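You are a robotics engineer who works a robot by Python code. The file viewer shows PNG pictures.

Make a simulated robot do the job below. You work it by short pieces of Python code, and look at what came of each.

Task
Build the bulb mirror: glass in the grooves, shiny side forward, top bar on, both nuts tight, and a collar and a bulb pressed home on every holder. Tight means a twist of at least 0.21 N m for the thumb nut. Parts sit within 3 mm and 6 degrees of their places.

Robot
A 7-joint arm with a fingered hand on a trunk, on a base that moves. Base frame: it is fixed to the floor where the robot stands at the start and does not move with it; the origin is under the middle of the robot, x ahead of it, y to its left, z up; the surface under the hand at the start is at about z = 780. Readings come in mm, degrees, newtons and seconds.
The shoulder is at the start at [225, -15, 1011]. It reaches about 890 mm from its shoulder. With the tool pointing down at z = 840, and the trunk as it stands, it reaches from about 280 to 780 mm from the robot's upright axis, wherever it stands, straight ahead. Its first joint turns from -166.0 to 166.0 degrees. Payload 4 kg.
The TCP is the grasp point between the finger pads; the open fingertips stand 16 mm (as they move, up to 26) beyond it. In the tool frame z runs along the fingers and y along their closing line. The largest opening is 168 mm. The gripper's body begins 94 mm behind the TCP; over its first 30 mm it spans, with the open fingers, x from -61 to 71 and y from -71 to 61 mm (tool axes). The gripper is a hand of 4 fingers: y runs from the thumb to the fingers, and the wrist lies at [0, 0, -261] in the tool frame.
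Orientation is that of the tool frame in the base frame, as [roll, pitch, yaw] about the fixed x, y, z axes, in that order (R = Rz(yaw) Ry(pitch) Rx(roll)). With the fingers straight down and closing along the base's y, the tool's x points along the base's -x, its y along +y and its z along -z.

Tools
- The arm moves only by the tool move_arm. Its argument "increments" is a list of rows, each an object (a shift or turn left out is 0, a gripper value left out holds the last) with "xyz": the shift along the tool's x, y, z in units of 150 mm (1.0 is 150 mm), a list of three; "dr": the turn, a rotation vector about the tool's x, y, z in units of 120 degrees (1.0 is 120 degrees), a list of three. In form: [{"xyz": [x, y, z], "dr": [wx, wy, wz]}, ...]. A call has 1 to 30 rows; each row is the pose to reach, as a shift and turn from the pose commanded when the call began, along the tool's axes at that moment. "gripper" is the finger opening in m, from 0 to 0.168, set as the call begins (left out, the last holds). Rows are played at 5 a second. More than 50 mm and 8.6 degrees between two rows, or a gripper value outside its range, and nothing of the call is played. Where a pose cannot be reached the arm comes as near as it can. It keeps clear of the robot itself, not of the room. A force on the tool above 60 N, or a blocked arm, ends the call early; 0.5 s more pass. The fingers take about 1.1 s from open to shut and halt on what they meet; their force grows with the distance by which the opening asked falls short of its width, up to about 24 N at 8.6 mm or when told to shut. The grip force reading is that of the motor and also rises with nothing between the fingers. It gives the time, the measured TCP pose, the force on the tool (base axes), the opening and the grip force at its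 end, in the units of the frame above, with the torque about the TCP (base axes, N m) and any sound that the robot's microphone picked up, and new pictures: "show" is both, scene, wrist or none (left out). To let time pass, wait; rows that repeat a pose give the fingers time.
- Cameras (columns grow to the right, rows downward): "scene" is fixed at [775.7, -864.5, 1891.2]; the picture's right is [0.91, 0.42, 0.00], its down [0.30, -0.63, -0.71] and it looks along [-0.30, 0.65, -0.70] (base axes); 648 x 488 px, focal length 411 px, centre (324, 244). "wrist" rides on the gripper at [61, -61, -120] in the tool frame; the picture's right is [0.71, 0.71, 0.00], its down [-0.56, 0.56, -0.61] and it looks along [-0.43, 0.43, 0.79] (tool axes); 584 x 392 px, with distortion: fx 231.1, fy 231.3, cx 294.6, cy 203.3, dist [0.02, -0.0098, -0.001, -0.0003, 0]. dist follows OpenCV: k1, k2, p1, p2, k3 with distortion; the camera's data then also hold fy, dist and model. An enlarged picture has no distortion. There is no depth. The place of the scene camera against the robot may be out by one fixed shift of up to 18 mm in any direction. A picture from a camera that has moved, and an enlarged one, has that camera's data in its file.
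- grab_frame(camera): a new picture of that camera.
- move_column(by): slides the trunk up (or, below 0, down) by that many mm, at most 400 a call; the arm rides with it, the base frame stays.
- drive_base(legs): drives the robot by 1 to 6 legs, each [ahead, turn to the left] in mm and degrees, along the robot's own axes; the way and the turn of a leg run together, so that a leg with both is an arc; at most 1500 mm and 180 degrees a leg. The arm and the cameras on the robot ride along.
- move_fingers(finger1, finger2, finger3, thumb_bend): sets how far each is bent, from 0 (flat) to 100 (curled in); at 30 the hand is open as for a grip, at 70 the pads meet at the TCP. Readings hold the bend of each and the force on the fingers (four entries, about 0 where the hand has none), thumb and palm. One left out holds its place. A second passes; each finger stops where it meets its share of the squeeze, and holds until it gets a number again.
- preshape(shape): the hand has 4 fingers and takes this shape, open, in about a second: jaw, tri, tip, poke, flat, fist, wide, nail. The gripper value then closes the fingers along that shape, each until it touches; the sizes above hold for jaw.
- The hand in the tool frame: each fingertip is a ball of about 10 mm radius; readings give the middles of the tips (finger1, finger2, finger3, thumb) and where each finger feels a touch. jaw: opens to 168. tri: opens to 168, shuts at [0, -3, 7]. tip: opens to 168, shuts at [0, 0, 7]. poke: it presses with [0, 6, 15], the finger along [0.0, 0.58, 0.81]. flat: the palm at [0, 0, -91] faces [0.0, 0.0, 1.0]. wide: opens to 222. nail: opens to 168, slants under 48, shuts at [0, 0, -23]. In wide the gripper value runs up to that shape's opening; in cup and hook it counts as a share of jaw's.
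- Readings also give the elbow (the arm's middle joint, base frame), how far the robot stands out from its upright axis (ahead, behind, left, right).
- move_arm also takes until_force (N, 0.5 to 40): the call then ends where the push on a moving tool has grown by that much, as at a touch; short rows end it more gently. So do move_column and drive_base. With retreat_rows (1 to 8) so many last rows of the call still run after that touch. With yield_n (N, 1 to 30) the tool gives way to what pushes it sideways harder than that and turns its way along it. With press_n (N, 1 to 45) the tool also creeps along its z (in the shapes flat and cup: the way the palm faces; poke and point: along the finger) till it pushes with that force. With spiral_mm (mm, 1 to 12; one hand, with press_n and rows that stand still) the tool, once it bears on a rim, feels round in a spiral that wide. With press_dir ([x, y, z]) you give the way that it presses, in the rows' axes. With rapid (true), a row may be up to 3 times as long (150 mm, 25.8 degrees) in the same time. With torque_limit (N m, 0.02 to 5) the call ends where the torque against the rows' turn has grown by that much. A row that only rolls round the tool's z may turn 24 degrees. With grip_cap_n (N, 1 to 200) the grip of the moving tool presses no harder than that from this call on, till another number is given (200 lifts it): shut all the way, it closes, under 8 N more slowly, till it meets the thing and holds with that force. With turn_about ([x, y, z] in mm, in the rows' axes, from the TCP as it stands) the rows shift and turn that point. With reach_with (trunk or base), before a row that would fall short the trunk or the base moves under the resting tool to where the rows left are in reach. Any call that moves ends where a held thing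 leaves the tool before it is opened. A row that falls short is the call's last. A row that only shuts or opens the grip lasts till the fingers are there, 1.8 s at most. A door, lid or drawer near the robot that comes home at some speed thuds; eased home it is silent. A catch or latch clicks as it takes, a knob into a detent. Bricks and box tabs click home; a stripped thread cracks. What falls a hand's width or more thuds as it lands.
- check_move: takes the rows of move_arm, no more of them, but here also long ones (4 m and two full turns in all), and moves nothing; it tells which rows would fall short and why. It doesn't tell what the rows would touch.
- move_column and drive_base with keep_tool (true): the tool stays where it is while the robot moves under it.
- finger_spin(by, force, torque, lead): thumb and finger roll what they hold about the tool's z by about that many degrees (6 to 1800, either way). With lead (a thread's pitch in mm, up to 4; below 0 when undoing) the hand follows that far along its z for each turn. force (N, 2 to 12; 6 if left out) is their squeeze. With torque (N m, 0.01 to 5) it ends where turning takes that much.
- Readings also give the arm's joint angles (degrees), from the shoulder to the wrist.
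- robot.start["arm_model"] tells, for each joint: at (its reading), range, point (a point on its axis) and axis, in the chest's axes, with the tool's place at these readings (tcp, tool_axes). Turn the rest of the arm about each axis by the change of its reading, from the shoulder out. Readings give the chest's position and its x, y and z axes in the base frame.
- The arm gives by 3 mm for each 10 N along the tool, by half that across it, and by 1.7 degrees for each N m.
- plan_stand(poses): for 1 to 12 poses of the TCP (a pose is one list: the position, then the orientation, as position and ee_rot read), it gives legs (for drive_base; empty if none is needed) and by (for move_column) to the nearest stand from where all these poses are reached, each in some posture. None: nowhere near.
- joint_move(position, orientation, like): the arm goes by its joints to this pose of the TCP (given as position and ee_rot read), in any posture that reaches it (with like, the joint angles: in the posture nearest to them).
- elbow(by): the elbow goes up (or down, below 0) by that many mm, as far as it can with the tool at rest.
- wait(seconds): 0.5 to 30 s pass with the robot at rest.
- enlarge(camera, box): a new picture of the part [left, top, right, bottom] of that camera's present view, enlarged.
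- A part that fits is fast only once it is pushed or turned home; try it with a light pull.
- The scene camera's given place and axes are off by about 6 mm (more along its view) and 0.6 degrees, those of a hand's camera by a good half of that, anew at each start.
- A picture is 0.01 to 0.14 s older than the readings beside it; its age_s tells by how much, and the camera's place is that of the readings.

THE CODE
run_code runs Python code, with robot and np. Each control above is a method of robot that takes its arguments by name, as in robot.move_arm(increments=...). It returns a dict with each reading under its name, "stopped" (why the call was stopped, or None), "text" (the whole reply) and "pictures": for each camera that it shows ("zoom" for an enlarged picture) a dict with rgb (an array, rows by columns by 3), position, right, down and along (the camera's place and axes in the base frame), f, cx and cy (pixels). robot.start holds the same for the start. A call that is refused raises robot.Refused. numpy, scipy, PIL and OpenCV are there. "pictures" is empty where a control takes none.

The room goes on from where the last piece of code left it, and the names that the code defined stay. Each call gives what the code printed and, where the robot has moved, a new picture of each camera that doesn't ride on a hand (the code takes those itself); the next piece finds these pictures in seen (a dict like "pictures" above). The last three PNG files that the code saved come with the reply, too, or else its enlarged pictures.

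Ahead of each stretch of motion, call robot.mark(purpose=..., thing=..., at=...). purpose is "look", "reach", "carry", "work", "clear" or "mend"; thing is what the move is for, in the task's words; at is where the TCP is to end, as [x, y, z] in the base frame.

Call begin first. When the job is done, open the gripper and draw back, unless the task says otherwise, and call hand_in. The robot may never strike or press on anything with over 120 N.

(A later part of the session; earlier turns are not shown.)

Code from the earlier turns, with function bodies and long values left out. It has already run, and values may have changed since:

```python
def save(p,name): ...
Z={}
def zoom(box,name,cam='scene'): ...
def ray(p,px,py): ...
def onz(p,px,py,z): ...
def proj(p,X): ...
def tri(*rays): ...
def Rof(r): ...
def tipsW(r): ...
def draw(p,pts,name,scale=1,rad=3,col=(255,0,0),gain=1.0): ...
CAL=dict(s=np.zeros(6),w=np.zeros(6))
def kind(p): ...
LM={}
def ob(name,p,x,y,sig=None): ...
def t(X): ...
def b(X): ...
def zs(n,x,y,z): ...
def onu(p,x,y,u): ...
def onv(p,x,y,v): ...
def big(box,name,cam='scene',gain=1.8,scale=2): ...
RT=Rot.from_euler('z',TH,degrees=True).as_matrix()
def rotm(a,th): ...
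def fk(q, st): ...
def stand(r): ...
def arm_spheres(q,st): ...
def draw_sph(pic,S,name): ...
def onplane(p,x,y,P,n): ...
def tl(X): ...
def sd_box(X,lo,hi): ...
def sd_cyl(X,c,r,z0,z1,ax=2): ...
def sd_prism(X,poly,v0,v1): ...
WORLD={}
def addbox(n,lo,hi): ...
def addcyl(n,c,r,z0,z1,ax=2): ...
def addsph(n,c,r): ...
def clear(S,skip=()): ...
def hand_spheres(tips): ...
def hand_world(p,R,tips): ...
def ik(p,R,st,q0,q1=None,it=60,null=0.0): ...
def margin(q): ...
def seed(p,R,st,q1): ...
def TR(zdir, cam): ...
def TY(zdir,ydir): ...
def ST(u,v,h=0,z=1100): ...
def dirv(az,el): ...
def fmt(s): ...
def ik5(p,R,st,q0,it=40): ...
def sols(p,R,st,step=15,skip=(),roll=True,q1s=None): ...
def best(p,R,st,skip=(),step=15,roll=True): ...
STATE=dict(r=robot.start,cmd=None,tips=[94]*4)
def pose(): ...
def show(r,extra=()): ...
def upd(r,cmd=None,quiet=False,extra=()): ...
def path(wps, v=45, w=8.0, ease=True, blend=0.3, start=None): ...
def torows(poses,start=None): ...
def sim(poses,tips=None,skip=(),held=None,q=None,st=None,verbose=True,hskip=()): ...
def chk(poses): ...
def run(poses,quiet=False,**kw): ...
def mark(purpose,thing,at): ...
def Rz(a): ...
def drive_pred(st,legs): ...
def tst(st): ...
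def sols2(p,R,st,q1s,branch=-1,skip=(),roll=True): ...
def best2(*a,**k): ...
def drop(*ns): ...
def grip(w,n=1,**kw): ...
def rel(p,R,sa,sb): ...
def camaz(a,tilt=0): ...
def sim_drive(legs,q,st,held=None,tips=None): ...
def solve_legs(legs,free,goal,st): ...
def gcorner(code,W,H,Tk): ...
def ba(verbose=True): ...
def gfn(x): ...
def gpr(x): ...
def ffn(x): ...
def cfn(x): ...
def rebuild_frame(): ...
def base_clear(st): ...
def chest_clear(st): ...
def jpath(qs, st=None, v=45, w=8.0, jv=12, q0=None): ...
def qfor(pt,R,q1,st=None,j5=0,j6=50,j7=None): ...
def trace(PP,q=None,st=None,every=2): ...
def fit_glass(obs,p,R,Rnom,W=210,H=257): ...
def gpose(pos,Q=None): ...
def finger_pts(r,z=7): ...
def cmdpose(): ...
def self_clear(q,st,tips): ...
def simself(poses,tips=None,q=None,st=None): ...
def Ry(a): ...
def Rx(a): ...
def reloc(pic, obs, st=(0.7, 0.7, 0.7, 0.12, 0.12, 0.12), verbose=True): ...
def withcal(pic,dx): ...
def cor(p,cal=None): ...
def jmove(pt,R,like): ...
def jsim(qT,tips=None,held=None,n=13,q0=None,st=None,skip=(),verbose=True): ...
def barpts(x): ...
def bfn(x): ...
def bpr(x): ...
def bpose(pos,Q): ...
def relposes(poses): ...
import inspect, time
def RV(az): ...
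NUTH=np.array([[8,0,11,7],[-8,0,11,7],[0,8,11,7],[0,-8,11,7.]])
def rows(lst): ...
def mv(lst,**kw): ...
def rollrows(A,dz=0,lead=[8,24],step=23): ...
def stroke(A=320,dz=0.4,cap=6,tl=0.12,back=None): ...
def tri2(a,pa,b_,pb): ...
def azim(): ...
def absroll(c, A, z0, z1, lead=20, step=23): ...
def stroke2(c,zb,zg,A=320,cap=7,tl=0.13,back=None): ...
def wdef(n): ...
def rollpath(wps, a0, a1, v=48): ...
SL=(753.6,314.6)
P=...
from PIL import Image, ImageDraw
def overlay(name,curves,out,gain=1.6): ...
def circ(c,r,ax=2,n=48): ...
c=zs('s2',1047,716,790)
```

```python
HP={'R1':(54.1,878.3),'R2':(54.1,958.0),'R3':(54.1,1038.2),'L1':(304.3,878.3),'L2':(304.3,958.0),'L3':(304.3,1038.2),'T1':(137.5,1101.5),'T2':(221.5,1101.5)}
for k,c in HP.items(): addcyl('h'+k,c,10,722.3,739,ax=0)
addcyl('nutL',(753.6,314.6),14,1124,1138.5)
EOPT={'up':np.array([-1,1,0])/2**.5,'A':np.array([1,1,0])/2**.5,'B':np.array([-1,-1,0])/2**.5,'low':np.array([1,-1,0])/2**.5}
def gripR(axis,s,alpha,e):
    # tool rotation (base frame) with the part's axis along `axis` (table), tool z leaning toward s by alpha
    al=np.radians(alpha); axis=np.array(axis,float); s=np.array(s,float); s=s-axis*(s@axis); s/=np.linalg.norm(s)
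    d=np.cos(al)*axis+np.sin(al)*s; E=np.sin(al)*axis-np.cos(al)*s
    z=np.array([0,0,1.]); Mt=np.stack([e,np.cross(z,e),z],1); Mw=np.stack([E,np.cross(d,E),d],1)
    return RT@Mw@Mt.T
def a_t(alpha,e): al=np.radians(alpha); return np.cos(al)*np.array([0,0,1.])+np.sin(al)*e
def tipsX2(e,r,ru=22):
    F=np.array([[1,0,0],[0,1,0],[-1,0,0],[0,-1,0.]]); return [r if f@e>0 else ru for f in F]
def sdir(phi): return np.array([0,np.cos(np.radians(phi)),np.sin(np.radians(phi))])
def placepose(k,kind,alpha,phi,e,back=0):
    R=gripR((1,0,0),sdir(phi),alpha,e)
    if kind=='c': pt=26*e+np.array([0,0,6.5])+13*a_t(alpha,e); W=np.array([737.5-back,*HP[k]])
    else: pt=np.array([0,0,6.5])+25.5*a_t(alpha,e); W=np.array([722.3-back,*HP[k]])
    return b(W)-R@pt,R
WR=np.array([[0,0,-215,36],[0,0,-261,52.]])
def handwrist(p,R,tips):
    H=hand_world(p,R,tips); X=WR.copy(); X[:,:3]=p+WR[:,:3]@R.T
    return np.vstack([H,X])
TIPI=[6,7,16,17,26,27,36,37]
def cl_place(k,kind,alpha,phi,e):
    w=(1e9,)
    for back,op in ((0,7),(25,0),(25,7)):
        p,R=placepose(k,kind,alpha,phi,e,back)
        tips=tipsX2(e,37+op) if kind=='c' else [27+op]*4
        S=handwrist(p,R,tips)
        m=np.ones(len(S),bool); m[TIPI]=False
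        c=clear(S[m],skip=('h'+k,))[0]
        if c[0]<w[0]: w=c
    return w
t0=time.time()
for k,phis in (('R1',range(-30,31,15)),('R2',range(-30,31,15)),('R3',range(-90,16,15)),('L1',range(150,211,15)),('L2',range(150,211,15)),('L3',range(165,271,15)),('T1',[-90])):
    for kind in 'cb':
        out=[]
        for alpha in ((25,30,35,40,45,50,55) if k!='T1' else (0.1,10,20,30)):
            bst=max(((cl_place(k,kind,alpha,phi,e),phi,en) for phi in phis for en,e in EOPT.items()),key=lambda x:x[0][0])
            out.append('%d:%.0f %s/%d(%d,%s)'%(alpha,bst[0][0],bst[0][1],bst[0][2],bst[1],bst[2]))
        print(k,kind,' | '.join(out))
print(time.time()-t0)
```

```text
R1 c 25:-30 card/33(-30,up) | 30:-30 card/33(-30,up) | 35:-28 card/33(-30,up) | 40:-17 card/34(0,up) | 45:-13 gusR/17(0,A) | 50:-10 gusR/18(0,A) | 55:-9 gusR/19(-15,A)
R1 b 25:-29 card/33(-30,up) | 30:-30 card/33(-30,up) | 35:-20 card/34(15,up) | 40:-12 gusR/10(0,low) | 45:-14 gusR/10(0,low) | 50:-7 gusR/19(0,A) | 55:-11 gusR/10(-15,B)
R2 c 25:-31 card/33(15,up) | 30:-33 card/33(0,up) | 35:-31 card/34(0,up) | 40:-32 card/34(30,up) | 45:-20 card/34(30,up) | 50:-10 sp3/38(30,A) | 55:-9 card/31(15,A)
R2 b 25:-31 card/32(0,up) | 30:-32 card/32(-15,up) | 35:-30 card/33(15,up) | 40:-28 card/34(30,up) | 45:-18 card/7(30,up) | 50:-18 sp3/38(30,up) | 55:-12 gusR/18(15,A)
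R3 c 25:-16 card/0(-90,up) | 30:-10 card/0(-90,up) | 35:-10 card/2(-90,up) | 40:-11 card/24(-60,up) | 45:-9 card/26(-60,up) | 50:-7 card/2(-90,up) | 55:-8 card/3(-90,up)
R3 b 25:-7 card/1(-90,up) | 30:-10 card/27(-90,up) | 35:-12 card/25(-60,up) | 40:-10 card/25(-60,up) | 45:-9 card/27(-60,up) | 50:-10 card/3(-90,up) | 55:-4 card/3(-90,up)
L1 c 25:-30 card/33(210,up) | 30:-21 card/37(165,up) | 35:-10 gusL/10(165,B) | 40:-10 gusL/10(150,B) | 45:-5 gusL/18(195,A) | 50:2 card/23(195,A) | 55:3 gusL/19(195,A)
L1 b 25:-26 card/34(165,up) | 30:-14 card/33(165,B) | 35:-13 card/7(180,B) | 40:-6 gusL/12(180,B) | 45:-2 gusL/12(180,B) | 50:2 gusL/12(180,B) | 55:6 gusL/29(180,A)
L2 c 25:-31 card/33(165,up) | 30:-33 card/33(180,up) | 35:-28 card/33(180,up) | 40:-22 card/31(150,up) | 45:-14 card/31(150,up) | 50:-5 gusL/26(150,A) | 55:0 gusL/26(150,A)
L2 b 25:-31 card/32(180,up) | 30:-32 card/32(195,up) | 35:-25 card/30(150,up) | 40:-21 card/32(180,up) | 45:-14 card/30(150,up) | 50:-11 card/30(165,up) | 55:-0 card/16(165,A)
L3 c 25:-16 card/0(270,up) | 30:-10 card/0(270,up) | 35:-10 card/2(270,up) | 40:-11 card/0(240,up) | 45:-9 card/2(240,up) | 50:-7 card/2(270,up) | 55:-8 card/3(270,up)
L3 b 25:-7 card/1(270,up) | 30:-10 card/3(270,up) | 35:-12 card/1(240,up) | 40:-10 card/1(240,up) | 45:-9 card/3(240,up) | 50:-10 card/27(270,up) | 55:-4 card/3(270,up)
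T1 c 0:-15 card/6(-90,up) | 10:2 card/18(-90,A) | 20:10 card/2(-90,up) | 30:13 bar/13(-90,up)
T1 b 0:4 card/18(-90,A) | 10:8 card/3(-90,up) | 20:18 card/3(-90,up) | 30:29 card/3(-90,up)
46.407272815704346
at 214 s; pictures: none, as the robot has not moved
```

```python
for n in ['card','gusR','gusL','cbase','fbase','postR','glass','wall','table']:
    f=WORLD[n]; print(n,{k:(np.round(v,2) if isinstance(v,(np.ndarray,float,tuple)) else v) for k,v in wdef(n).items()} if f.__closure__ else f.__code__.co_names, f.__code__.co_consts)
print({k:np.round(v,1) for k,v in LM.items() if k.lower().startswith(('card','cb','ct','gu','k'))})
print(list(LM.keys()))
for r_ in (10,21,37,45,94,131): print(r_,hand_spheres([r_]*4)[:8].round(0).tolist())
big((345,125,475,275),'s3',gain=1.3)
```

```text
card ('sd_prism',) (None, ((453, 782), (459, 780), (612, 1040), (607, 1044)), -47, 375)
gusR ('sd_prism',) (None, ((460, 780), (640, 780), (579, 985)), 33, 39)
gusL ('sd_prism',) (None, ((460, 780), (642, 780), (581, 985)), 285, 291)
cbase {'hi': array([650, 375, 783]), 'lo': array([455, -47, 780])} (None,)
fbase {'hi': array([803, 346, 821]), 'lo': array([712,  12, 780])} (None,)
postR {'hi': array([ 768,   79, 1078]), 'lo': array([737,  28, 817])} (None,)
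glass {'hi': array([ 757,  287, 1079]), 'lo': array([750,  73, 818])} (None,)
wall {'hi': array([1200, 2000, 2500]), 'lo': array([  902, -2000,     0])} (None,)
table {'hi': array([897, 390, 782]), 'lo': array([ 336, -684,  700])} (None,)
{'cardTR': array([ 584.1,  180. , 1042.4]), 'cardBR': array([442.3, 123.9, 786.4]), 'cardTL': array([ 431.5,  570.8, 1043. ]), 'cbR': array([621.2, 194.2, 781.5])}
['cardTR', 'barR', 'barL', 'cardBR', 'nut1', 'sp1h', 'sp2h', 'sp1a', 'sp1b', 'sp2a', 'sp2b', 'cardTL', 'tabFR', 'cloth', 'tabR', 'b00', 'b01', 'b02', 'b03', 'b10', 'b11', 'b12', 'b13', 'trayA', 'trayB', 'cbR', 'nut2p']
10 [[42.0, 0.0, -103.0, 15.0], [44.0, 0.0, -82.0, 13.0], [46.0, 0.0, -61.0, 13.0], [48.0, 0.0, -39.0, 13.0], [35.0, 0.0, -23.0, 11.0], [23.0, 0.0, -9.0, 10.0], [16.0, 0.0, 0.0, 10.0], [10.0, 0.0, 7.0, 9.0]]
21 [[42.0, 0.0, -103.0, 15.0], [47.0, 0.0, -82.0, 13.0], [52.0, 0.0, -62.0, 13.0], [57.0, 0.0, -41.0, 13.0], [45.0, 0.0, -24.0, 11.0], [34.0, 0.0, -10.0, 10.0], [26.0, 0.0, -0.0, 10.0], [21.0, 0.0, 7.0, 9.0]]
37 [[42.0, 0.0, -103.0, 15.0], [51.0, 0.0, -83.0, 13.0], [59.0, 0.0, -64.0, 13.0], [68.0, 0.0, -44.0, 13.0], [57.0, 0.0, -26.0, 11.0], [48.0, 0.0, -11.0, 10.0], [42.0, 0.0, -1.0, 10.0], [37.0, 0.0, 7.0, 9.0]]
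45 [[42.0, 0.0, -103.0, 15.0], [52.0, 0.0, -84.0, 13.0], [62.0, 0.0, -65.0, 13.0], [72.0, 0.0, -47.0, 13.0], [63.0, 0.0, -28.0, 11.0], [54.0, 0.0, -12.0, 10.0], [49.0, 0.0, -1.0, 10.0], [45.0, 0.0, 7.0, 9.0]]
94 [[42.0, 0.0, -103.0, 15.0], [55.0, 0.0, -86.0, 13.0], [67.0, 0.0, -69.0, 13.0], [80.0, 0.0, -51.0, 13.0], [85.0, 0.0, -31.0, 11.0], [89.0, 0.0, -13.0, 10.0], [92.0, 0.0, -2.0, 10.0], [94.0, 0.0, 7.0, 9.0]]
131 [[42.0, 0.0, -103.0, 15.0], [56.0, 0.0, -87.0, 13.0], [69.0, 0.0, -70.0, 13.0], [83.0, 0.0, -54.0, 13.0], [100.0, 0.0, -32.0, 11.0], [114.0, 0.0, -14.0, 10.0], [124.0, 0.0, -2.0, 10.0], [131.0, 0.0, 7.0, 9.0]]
at 214 s; pictures: s3.png
```

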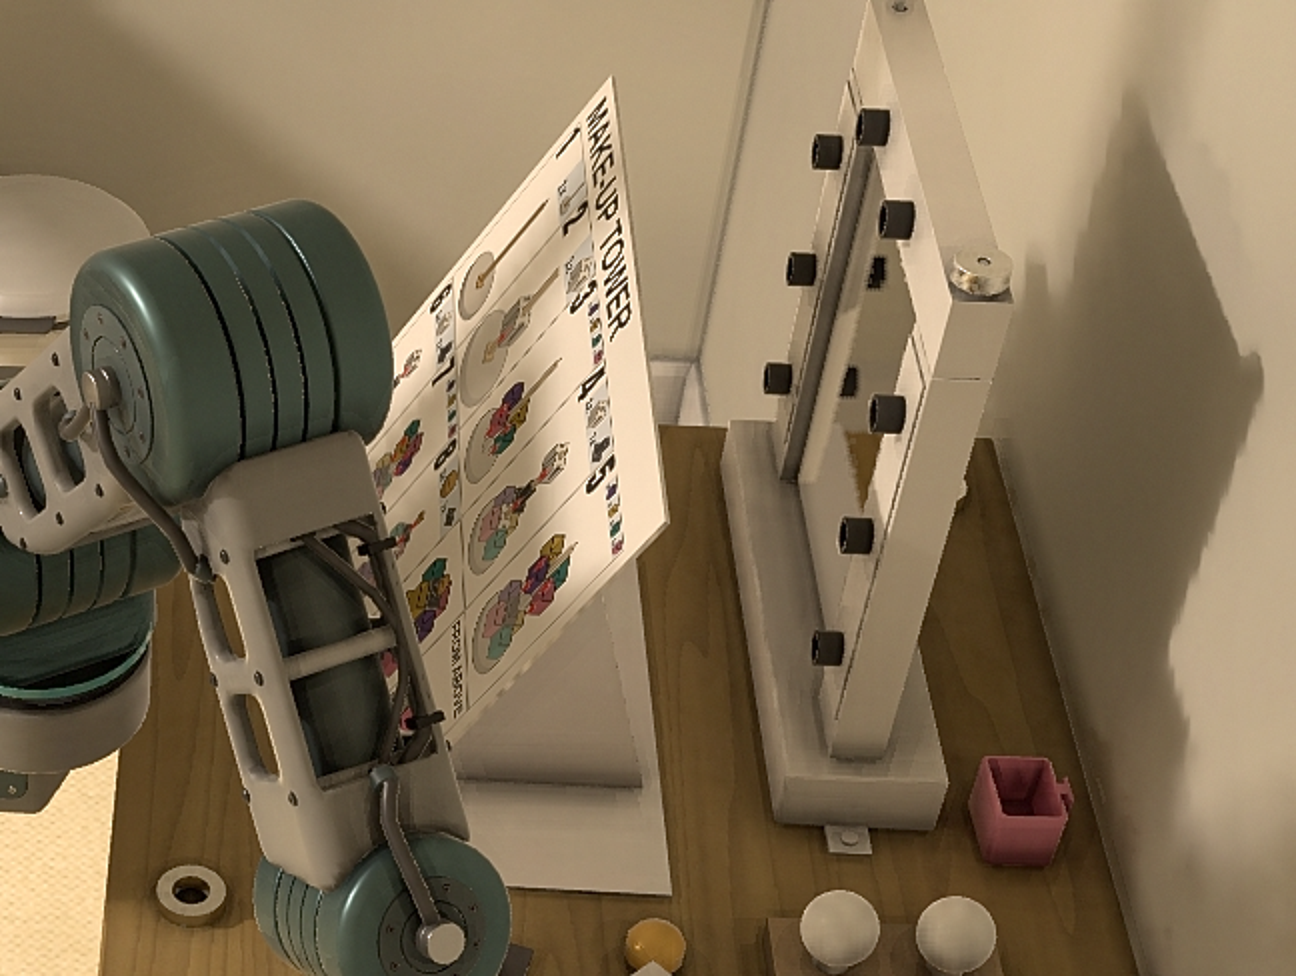

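```python
def batch_clear(SS,skip=(),only=None):
    # SS: (N,M,4) base-frame spheres -> min clearance per pose, name, index
    N,M,_=SS.shape; X=t(SS[:,:,:3].reshape(-1,3)); rr=SS[:,:,3].reshape(-1)
    bestd=np.full(N,1e9); bn=np.empty(N,object); bi=np.zeros(N,int)
    for n,f in WORLD.items():
        if n in skip or (only and n not in only): continue
        d=(f(X)-rr).reshape(N,M); i=d.argmin(1); dm=d[np.arange(N),i]
        m=dm<bestd; bestd[m]=dm[m]; bn[m]=n; bi[m]=i[m]
    return bestd,bn,bi
_hs={}
def HS(tips):
    k=tuple(tips)
    if k not in _hs: _hs[k]=np.vstack([hand_spheres(list(tips)),WR])
    return _hs[k]
def HW(p,R,tips,notips=True):
    H=HS(tips).copy(); H[:,:3]=p+H[:,:3]@R.T
    if notips: H[TIPI,3]-=6
    return H
def placepose2(k,kind,alpha,phi,e,back=0,c=0):
    R=gripR((1,0,0),sdir(phi),alpha,e)
    if kind=='c': pt=26*e+np.array([0,0,6.5])+13*a_t(alpha,e); W=np.array([737.5-back,*HP[k]])
    else: pt=c*e+np.array([0,0,6.5])+25.5*a_t(alpha,e); W=np.array([722.3-back,*HP[k]])
    return b(W)-R@pt,R
def bulbtips(e,c):
    lo=(c+np.sqrt(2*26.7**2-c*c))/2*2**.5; up=(-c+np.sqrt(2*26.7**2-c*c))/2*2**.5
    return lo,up
def search(k,kind,alphas,phis,c=0,ens=EOPT,bk=18):
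    res=[]
    cand=[(a,ph,en) for a in alphas for ph in phis for en in ens]
    SS=[]
    for a,ph,en in cand:
        e=EOPT[en]; S=[]
        lo,up=(37,10) if kind=='c' else bulbtips(e,c)
        for back,op in ((0,5),(bk,0)):
            p,R=placepose2(k,kind,a,ph,e,back,c)
            S.append(HW(p,R,tipsX2(e,round(lo+op),round(up+(op if kind=='b' else 0)))))
        SS.append(np.vstack(S))
    d,n,i=batch_clear(np.array(SS),skip=('h'+k,))
    return [(d[j],n[j],i[j]%47,i[j]//47,*cand[j]) for j in range(len(cand))]
PH={'R1':range(-50,41,10),'R2':range(-60,51,10),'R3':range(-120,51,10),'L1':range(140,231,10),'L2':range(130,241,10),'L3':range(130,301,10),'T1':range(-150,-29,10)}
t0=time.time()
for k in PH:
    for kind,c in (('c',0),('b',0),('b',24)):
        al=(20,30,35,40,45,50,55,60,65,70,80) if k!='T1' else (0.1,10,20,30,45,60)
        res=search(k,kind,al,PH[k],c)
        out=[]
        for a in al:
            x=max((r for r in res if r[4]==a),key=lambda r:r[0])
            if x[0]>-8: out.append('%d:%.0f %s/%d(%d,%s)'%(a,x[0],x[1],x[2],x[5],x[6]))
        print(k,kind,c,' | '.join(out))
print(time.time()-t0)
```

```text
R1 c 0 55:-3 gusR/22(-20,A) | 60:1 gusR/3(-30,B) | 65:0 postR/5(-20,A) | 70:-1 postR/15(0,up) | 80:-5 postR/15(0,up)
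R1 b 0 50:-7 gusR/23(0,A) | 55:-5 gusR/3(-20,B) | 60:0 card/19(-30,B) | 65:6 gusR/4(-30,B) | 70:5 postR/4(-20,A) | 80:3 postR/15(0,up)
R1 b 24 65:-8 gusR/12(-20,B) | 70:-1 gusR/3(-20,B) | 80:5 gusR/24(-20,A)
R2 c 0 50:-7 card/19(20,B) | 55:-3 gusR/21(20,A) | 60:2 postR/15(20,A) | 65:0 postR/5(0,A) | 70:-1 postR/5(0,A) | 80:-5 postR/5(0,A)
R2 b 0 55:-7 gusR/22(20,A) | 60:-0 card/38(10,A) | 65:4 gusR/23(10,A) | 70:7 card/38(0,A) | 80:3 postR/5(0,A)
R2 b 24 70:-1 gusR/22(20,A) | 80:8 gusR/23(10,A)
R3 c 0 40:-6 card/2(-90,up) | 45:-6 card/2(-90,up) | 50:0 card/2(-90,up) | 55:6 card/3(-90,up) | 60:5 bar/14(-90,up) | 65:1 bar/13(-100,up) | 70:-4 bar/23(-110,up) | 80:-5 postR/15(0,up)
R3 b 0 35:-6 card/3(-90,up) | 50:-6 card/3(-90,up) | 55:-1 card/3(-90,up) | 60:5 card/33(-90,up) | 65:8 bar/13(-90,up) | 70:2 bar/13(-80,up) | 80:3 postR/15(0,up)
R3 b 24 60:-6 card/33(-90,up) | 65:0 card/3(-90,up) | 70:6 card/33(-90,up) | 80:11 bar/13(-90,up)
L1 c 0 40:-3 gusL/23(180,low) | 45:1 card/41(200,A) | 50:5 card/29(200,A) | 55:5 postL/15(190,A) | 60:3 postL/15(200,A) | 65:1 postL/25(180,up) | 70:-0 postL/15(180,up) | 80:-4 postL/15(180,up)
L1 b 0 35:-8 gusL/23(180,low) | 40:-3 gusL/23(180,low) | 45:3 gusL/14(180,B) | 50:7 gusL/23(190,A) | 55:13 gusL/23(190,A) | 60:13 postL/15(190,A) | 65:11 postL/15(190,A) | 70:8 postL/15(180,up) | 80:4 postL/15(180,up)
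L1 b 24 50:-2 gusL/23(180,low) | 55:2 gusL/14(180,B) | 60:7 card/28(190,A) | 65:14 fbase/4(190,A) | 70:14 card/28(200,A) | 80:13 postL/23(200,up)
L2 c 0 45:-2 gusL/11(140,B) | 50:2 card/29(150,A) | 55:4 hL1/3(150,A) | 60:3 postL/5(160,A) | 65:1 postL/5(160,A) | 70:-0 postL/5(180,A) | 80:-4 postL/15(180,up)
L2 b 0 45:-8 card/28(150,A) | 50:-1 gusL/33(150,A) | 55:4 gusL/33(160,A) | 60:10 card/21(170,A) | 65:11 postL/5(170,A) | 70:8 postL/5(180,A) | 80:4 postL/15(180,up)
L2 b 24 55:-6 card/28(140,A) | 60:-0 card/28(150,A) | 65:5 card/20(160,A) | 70:14 card/21(160,A) | 80:17 postL/14(170,up)
L3 c 0 40:-6 card/32(270,up) | 45:-6 card/2(270,up) | 50:0 card/2(270,up) | 55:6 card/33(270,up) | 60:5 bar/24(270,up) | 65:1 bar/13(290,up) | 70:-0 postL/15(180,up) | 80:-4 postL/15(180,up)
L3 b 0 35:-6 card/3(270,up) | 50:-6 card/3(270,up) | 55:-1 card/3(270,up) | 60:5 card/3(270,up) | 65:8 bar/23(270,up) | 70:8 postL/15(180,up) | 80:4 postL/15(180,up)
L3 b 24 60:-6 card/3(270,up) | 65:0 card/3(270,up) | 70:6 card/3(270,up) | 80:11 bar/23(260,up)
T1 c 0 10:4 card/21(-90,A) | 20:9 bar/17(-100,up) | 30:8 bar/17(-150,up) | 45:8 bar/27(-30,up) | 60:3 bar/15(-100,up)
T1 b 0 0:6 card/22(-90,A) | 10:15 card/33(-90,up) | 20:22 card/3(-90,up) | 30:26 bar/27(-90,up) | 45:22 bar/17(-100,up) | 60:14 bar/15(-90,up)
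T1 b 24 10:3 card/2(-90,up) | 20:12 card/3(-90,up) | 30:21 card/3(-90,up) | 45:33 bar/27(-100,up) | 60:29 bar/25(-60,up)
24.002397060394287
at 214 s; pictures: none, as the robot has not moved
```

```python
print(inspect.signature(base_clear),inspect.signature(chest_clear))
for du in (0,40,55,70):
  for z in (1146,1176,1186):
    st=ST(158+du,26.5,0,1094.9)
    q,e=ik(b(np.array([*SL,z])),RV(314),st,np.array([-34,7,30,40,0,108,-150.]))
    print(du,z,np.round(q),round(e,4),end=' | ')
  print(base_clear(158+du,26.5,0) if base_clear.__code__.co_argcount>1 else base_clear(st))
```

```text
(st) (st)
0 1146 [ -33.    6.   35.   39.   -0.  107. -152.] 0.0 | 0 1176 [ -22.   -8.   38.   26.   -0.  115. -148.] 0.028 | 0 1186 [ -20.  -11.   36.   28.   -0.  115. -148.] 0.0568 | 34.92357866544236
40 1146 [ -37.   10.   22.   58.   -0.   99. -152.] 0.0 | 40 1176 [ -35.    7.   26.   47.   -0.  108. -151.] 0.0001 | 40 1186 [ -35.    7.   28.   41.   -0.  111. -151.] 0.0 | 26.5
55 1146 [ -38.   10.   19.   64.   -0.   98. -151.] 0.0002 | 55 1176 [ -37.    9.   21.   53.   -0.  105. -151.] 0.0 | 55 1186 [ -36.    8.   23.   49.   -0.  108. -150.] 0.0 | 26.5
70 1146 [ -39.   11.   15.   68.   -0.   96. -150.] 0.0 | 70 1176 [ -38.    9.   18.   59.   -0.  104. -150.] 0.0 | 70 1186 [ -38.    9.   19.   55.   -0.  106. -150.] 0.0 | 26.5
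at 214 s; pictures: none, as the robot has not moved
```

```python
mark('carry','thumb nut',(*SL,1155))
P=path([((481,-418.5,850),RV(162)),((550,-330,1020),RV(200)),((630,-100,1165),RV(252))],v=48,w=8.4)
r=run(P)
print(r['touch'])
r=robot.drive_base(legs=[[50,0]]); upd(r)
print(tst(stand(r)))
pz=t(pose()[0])
P=path([((725,150,1190),RV(290)),((*SL,1186),RV(316))],v=48,w=8.4)
s=sim(P,tips=[21]*4,held=NUTH)
if s['err']<0.003 and s['hand'][0]>10:
    r=run(P)
big((220,100,380,240),'w2',cam='wrist',gain=1.2)
big((425,95,475,145),'s1',gain=1.2)
```

```text
t=217.1 stop: None | tcp [ 632.6 -100.1 1164.8] z [-0.004, -0.0, -1.0] y [-0.452, 0.892, 0.002] | F [-0.5  0.6  0.3] T [0.0, 0.01, 0.02] | w 22.3 gf 9.9 [7.9, 9.8, 9.4, 0.0, 10.1, 0.0] | q [32, -24, -8, 92, 0, 96, -125] cz 1094.9
    touch : [[13.6, -1.7, 5.9], [1.2, 13.3, 7.0], [-14.6, 1.9, 7.3], [-0.5, -13.1, 7.4]]
    joints allow a turn about the tool's z of : [320.0, -50.0]
    stops so far : 1
[[13.6, -1.7, 5.9], [1.2, 13.3, 7.0], [-14.6, 1.9, 7.3], [-0.5, -13.1, 7.4]]
t=218.1 stop: None | tcp [ 682.9 -100.2 1164.7] z [-0.002, 0.001, -1.0] y [-0.451, 0.893, 0.002] | F [-0.5 -0.4  0.3] T [0.02, -0.03, 0.01] | w 22.3 gf 10.2 [7.9, 9.7, 9.3, 0.0, 10.2, 0.0] | q [32, -24, -8, 92, 0, 96, -125] cz 1095.2
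    touch : [[13.3, -1.3, 5.9], [1.8, 14.4, 7.0], [-13.3, 1.4, 7.0], [-0.7, -13.2, 6.6]]
    stops so far : 1
[ 206.8   25.8   -0.  1095.2]
sim rows 11 err 0.0002 margin 3 arm (66.2, 'card', 2, 7) hand (29.3, 'nutR', 37, 3) held (29.5, 'nutL', 0, 10) q [-12, -26, 29, 39, 0, 112, -143]
t=220.8 stop: None | tcp [ 755.7  315.  1186.6] z [-0.0, 0.003, -1.0] y [-1.0, -0.017, -0.0] | F [-0.5 -0.8 -0.4] T [0.02, 0.02, 0.02] | w 22.0 gf 10.4 [7.6, 10.0, 9.2, 0.0, 10.5, 0.1] | q [-12, -26, 29, 39, 0, 112, -144] cz 1095.0
    touch : [[13.7, -0.7, 6.3], [1.0, 13.4, 6.8], [-14.2, 1.0, 5.7], [-1.1, -13.4, 7.0]]
    joints allow a turn about the tool's z of : [330.0, -30.0]
    stops so far : 1
at 221 s; pictures: scene, w2.png, s1.png
```

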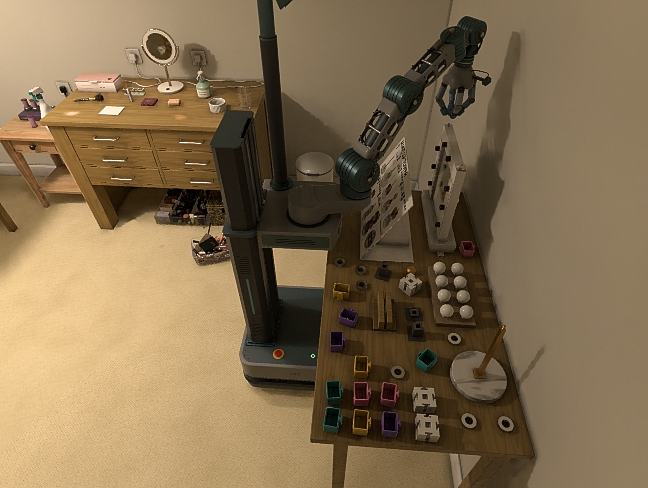

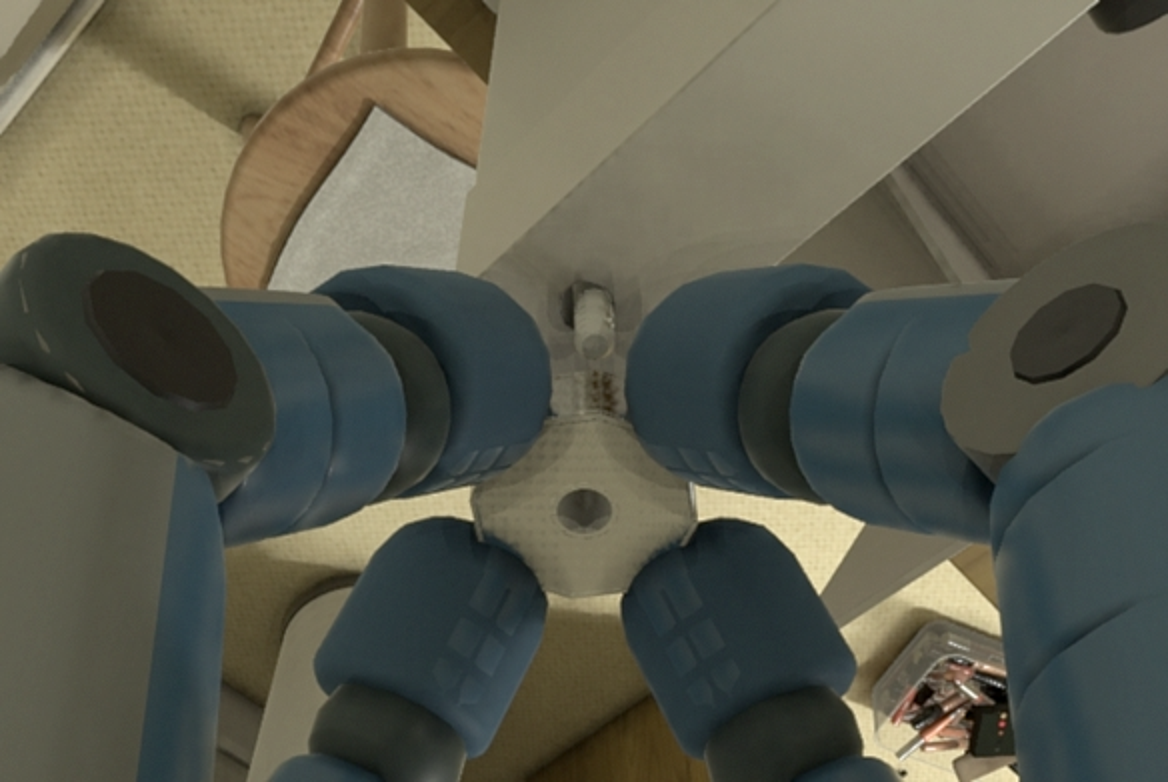

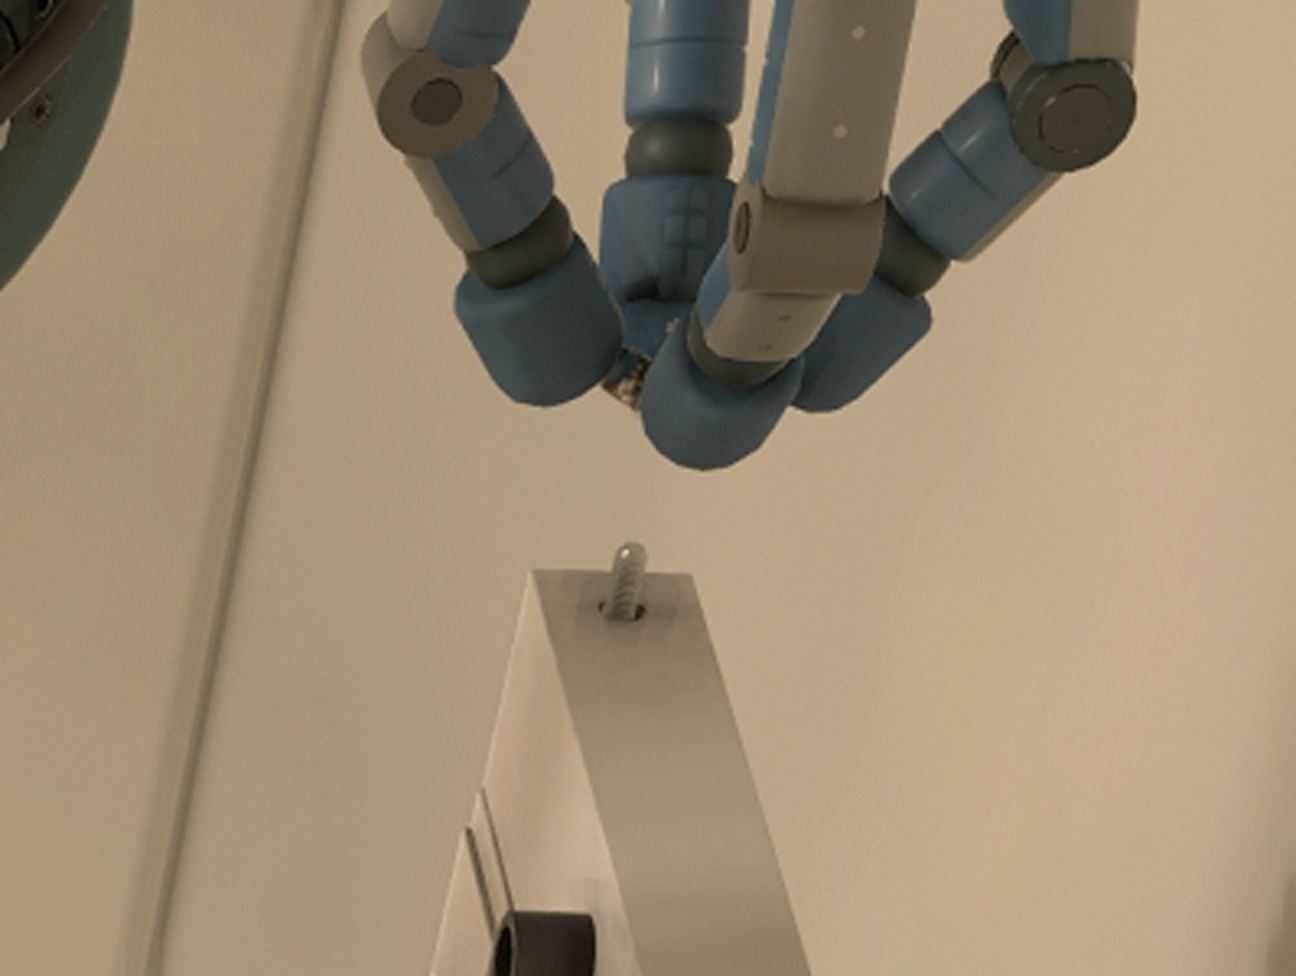

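```python
pz=t(pose()[0]); print(pz)
for z in (1137,1138,1139): print(z,zs('w2',594,346,z))
for dz in (5,6,7): print(dz,zs('w2',584,511,pz[2]-dz))
print(zs('s1',631,546,1138), zs('w2',590,305,1124.3))
```

```text
[ 755.7  315.  1186.6]
Traceback (most recent call last):
  File "code132", line 2, in <module>
    for z in (1137,1138,1139): print(z,zs('w2',594,346,z))
                                       ~~^^^^^^^^^^^^^^^^
  File "code8", line 16, in zs
    def zs(n,x,y,z): return t(onz(cor(Z[n]),x,y,z))
                                  ~~~^^^^^^
  File "code70", line 16, in cor
    return _cor(p,c)
  File "code6", line 6, in cor
    c=(cal or CAL)[kind(p)]
                   ~~~~^^^
TypeError: 'str' object is not callable
at 221 s; pictures: none, as the robot has not moved
```

```python
def kind(p): return 's' if np.linalg.norm(np.array(p['position'])-np.array([775.7,-864.5,1891.2]))<60 else 'w'
print(CAL.keys())
for z in (1137,1138,1139): print(z,zs('w2',594,346,z))
for dz in (5,6,7): print(dz,zs('w2',584,511,pz[2]-dz))
print(zs('s1',631,546,1138), zs('w2',590,305,1124.3))
```

```text
dict_keys(['s', 'w'])
1137 [ 751.6  313.4 1137. ]
1138 [ 752.   313.1 1138. ]
1139 [ 752.4  312.7 1139. ]
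5 [ 754.2  313.9 1181.6]
6 [ 753.6  314.3 1180.6]
7 [ 753.1  314.8 1179.6]
[ 752.9  312.6 1138. ] [ 752.2  313.4 1124.3]
at 221 s; pictures: none, as the robot has not moved
```

```python
SL=(752.3,313.3)
r=mv([(0.8,1.0,14),(1.2,1.6,24),(1.2,1.6,26)])
r=mv([(0,0,z) for z in (2,4,6,8,10,12,14,16)],until_force=3.5)
big((220,100,380,240),'w2',cam='wrist',gain=1.2)
big((425,95,475,145),'s1',gain=1.2)
```

```text
t=222.0 stop: None | tcp [ 753.4  312.  1159.4] z [-0.0, 0.005, -1.0] y [-1.0, -0.017, -0.0] | F [-0.7 -0.1  0.2] T [0.04, 0.02, -0.01] | w 22.0 gf 10.1 [7.6, 10.0, 9.4, 0.0, 10.5, 0.0] | q [-8, -32, 26, 50, 1, 104, -142] cz 1095.0
    touch : [[13.3, 0.3, 5.8], [0.8, 14.0, 6.9], [-14.2, 1.5, 5.5], [-1.4, -13.3, 7.0]]
    joints allow a turn about the tool's z of : [330.0, -30.0]
    stops so far : 1
t=224.0 stop: stopped in row 7: the force on the tool changed by as much as was asked; the commanded pose now lies on the row's line, as far along as the tool got | tcp [ 753.6  312.9 1149.1] z [-0.0, 0.005, -1.0] y [-1.0, -0.017, -0.0] | F [1.2 0.3 1.3] T [-0.02, -0.02, 0.01] | w 21.7 gf 10.0 [7.9, 9.7, 10.3, 0.0, 10.1, 0.1] | q [-6, -34, 25, 53, 1, 102, -142] cz 1095.0
    touch : [[13.6, -1.4, 6.8], [1.9, 13.8, 7.3], [-13.9, 0.7, 5.5], [-0.3, -13.8, 7.0]]
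    joints allow a turn about the tool's z of : [330.0, -30.0]
    stops so far : 1
    stopped in row 7 : the force on the tool changed by as much as was asked; the commanded pose now lies on the row's line, as far along as the tool got
at 224 s; pictures: scene, w2.png, s1.png
```

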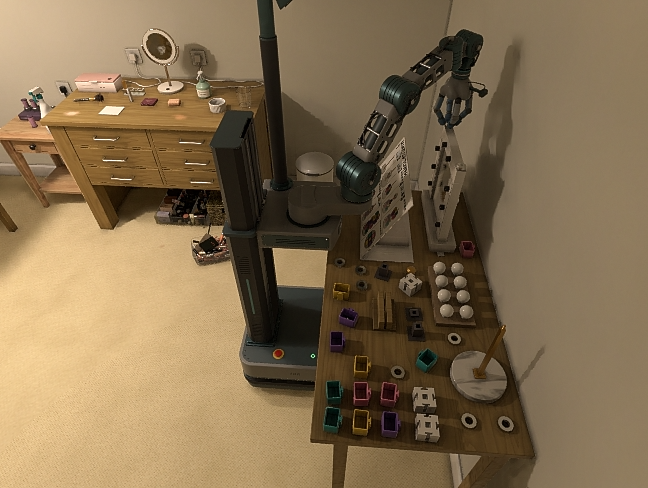

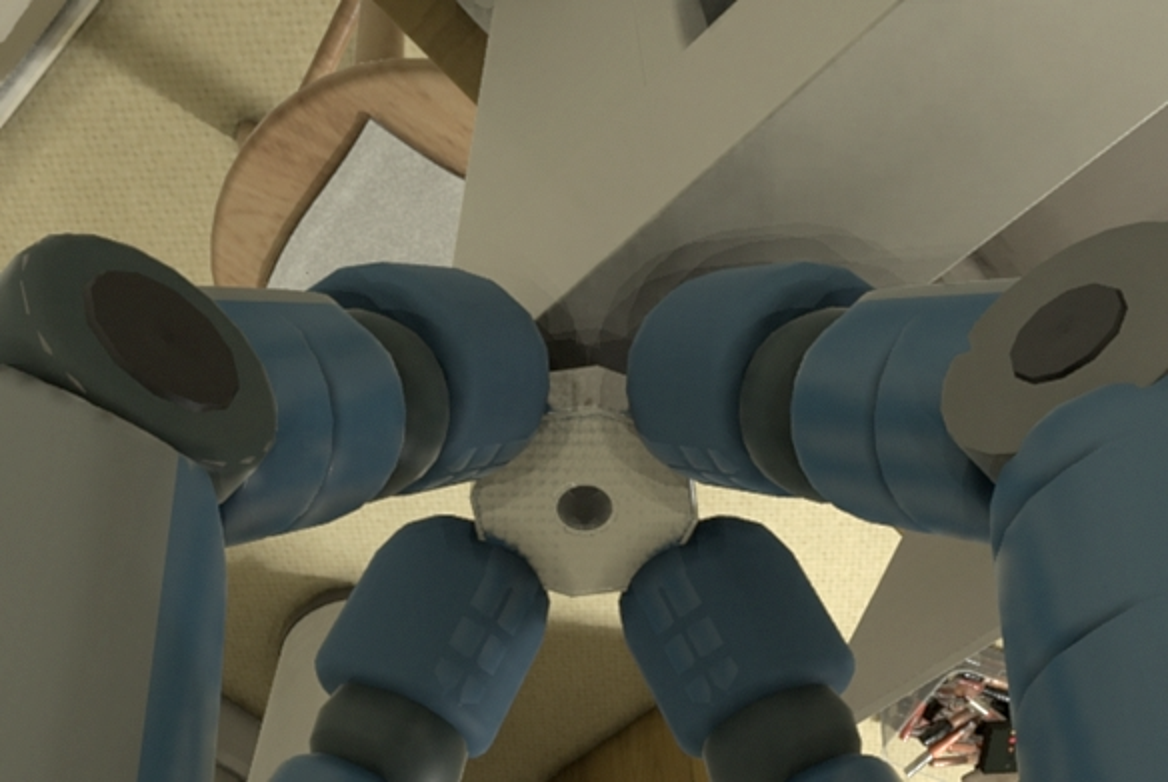

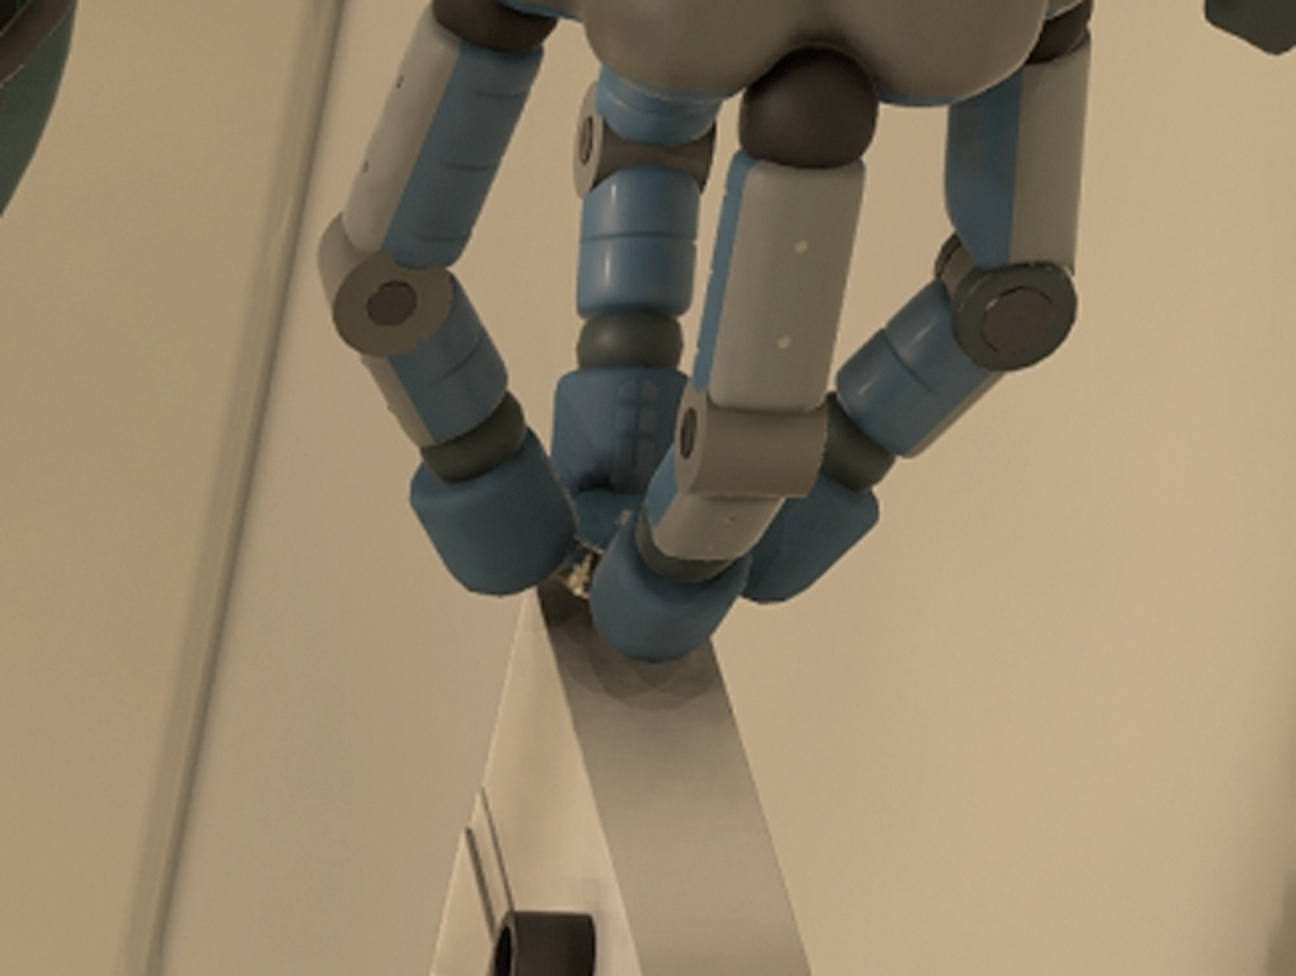

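```python
mark('work','thumb nut',(*SL,1144.5))
r=mv(rollrows(325),press_n=3,torque_limit=0.15)
print(r['fingertips'])
big((220,100,380,240),'w2',cam='wrist',gain=1.2)
```

```text
t=227.7 stop: None | tcp [ 753.8  313.6 1147.1] z [0.0, 0.002, -1.0] y [-0.815, -0.579, -0.002] | F [3.1 0.3 2.3] T [-0.02, -0.05, 0.04] | w 21.7 gf 10.2 [8.8, 9.8, 9.7, 0.0, 11.5, 0.0] | q [-45, 20, 21, 60, 1, 99, 169] cz 1095.0
    touch : [[13.8, -1.0, 6.4], [-0.3, 13.5, 6.8], [-13.7, 0.3, 6.4], [-0.2, -13.9, 7.4]]
    joints allow a turn about the tool's z of : [0.0, -360.0]
    stops so far : 1
[[20.3, 0.9, 5.6], [-0.3, 20.4, 6.0], [-20.1, -0.5, 5.5], [-0.3, -20.7, 7.4]]
at 228 s; pictures: scene, w2.png
```

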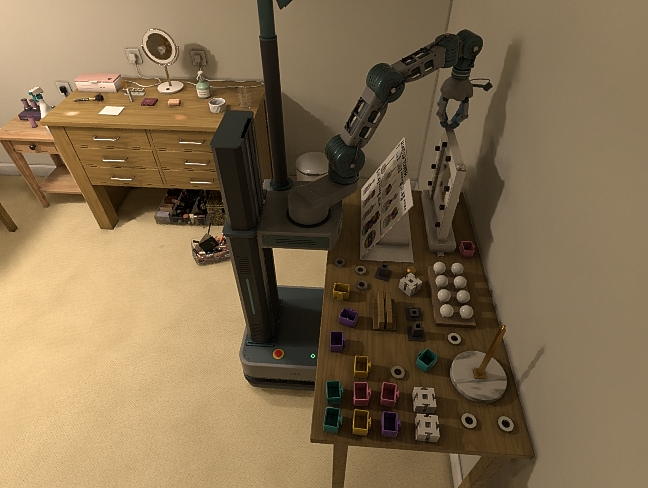

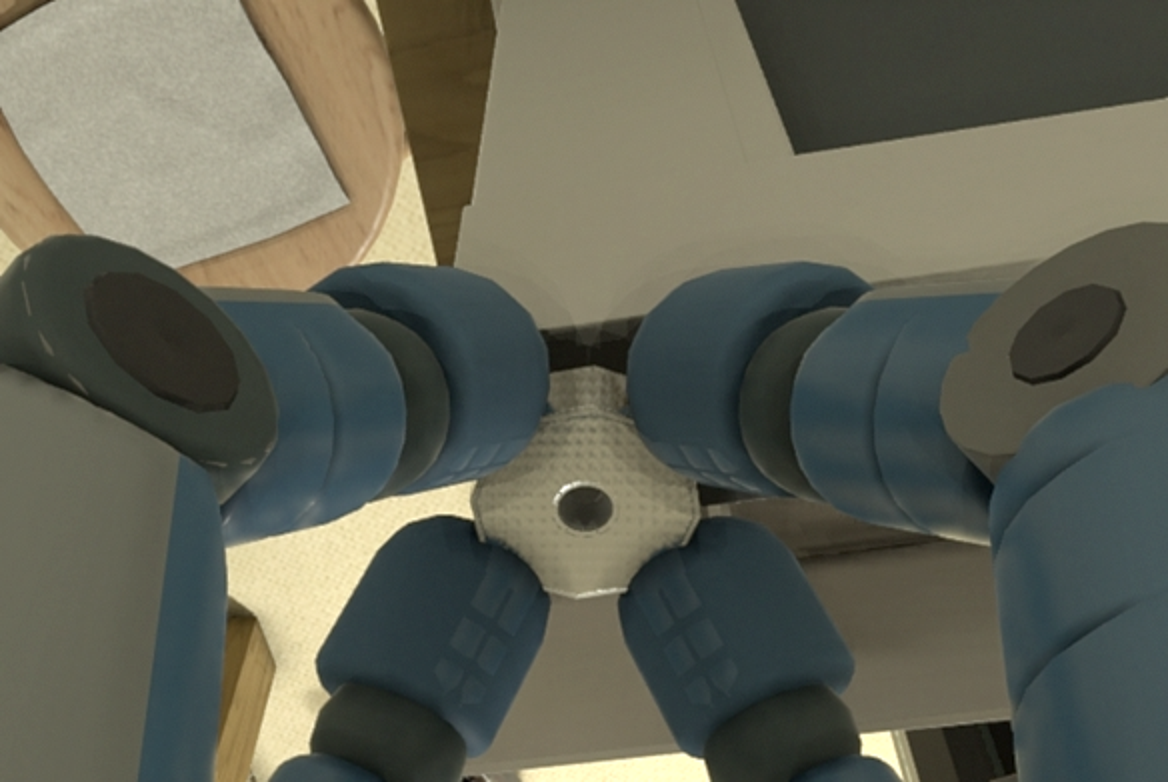

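```python
SL=(753.6,313.5)
for i,(zb,zg) in enumerate(((1148.5,1146.3),(1148,1145.6),(1148,1145.2))):
    r=stroke2(SL,zb,zg,A=330,back=335 if i==0 else 330)
    if r['stopped'] or np.linalg.norm(r['wrist_force'])>6: break
big((220,100,380,240),'w2',cam='wrist',gain=1.2)
big((425,95,475,145),'s1',gain=1.2)
```

```text
t=231.7 stop: None | tcp [ 752.4  313.1 1145.7] z [-0.005, 0.001, -1.0] y [-0.982, -0.191, 0.005] | F [-0.4  0.1  0.8] T [0.03, -0.04, 0.0] | w 37.0 gf 0.0 [0.1, 0.1, 0.0, 0.0, 0.0, 0.1] | q [-6, -34, 25, 54, 1, 101, -152] cz 1095.0
    joints allow a turn about the tool's z of : [340.0, -20.0]
    stops so far : 1
t=236.0 stop: None | tcp [ 754.4  313.2 1145.3] z [-0.006, -0.003, -1.0] y [-0.76, -0.649, 0.007] | F [-0.4 -2.7  0.1] T [-0.04, 0.01, 0.07] | w 24.9 gf 6.6 [5.0, 7.7, 6.0, 0.0, 5.8, 0.0] | q [-45, 20, 21, 60, 1, 99, 164] cz 1095.0
    touch : [[13.8, -0.2, 6.3], [0.1, 13.1, 7.5], [-13.7, 1.0, 6.0], [0.4, -13.9, 5.6]]
    joints allow a turn about the tool's z of : [10.0, -350.0]
    stops so far : 1
[[21.1, 0.1, 5.8], [0.0, 20.5, 7.3], [-21.8, -0.2, 5.9], [-0.5, -20.6, 5.7]]
t=239.9 stop: None | tcp [ 752.8  313.4 1147. ] z [0.002, -0.001, -1.0] y [-0.982, -0.189, -0.002] | F [-0.6 -1.  -0.7] T [-0.02, -0.01, 0.0] | w 35.3 gf 0.0 [0.0, 0.0, 0.0, 0.0, 0.0, 0.0] | q [-6, -35, 25, 54, 0, 101, -150] cz 1095.0
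    joints allow a turn about the tool's z of : [340.0, -20.0]
    stops so far : 1
t=244.2 stop: None | tcp [ 752.1  312.8 1145.2] z [0.002, -0.0, -1.0] y [-0.758, -0.652, -0.002] | F [-0.5 -1.6  0.1] T [-0.0, -0.03, 0.01] | w 22.6 gf 7.2 [6.8, 6.8, 7.0, 0.0, 6.5, 0.0] | q [-45, 20, 21, 60, 0, 99, 164] cz 1095.0
    touch : [[14.2, -0.2, 6.0], [-0.4, 11.6, 6.7], [-13.3, 0.6, 7.3], [-0.3, -15.4, 7.3]]
    joints allow a turn about the tool's z of : [10.0, -350.0]
    stops so far : 1
[[20.7, -0.8, 6.8], [0.4, 19.0, 7.4], [-19.3, -0.3, 7.0], [-0.6, -22.2, 5.7]]
t=247.8 stop: None | tcp [ 754.   313.8 1146.5] z [-0.001, -0.002, -1.0] y [-0.982, -0.191, 0.002] | F [1.1 0.7 0. ] T [-0.03, 0.01, 0.03] | w 35.7 gf 0.0 [0.1, 0.1, 0.0, 0.1, 0.0, 0.0] | q [-6, -35, 26, 52, 0, 102, -150] cz 1095.0
    joints allow a turn about the tool's z of : [340.0, -20.0]
    stops so far : 1
t=252.2 stop: None | tcp [ 754.3  312.5 1144.5] z [0.0, 0.005, -1.0] y [-0.754, -0.657, -0.003] | F [-1.  -1.   0.3] T [-0.02, 0.01, 0.03] | w 22.9 gf 6.9 [6.5, 7.0, 5.8, 0.1, 6.7, 0.1] | q [-44, 19, 20, 61, 1, 98, 163] cz 1095.0
    touch : [[13.8, 1.0, 6.3], [-0.8, 13.6, 7.0], [-13.2, -1.3, 7.4], [0.9, -13.1, 6.0]]
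    joints allow a turn about the tool's z of : [10.0, -350.0]
    stops so far : 1
[[20.7, 0.3, 5.3], [0.4, 20.8, 7.1], [-20.2, -0.1, 6.2], [0.0, -20.8, 6.2]]
at 252 s; pictures: scene, w2.png, s1.png
```

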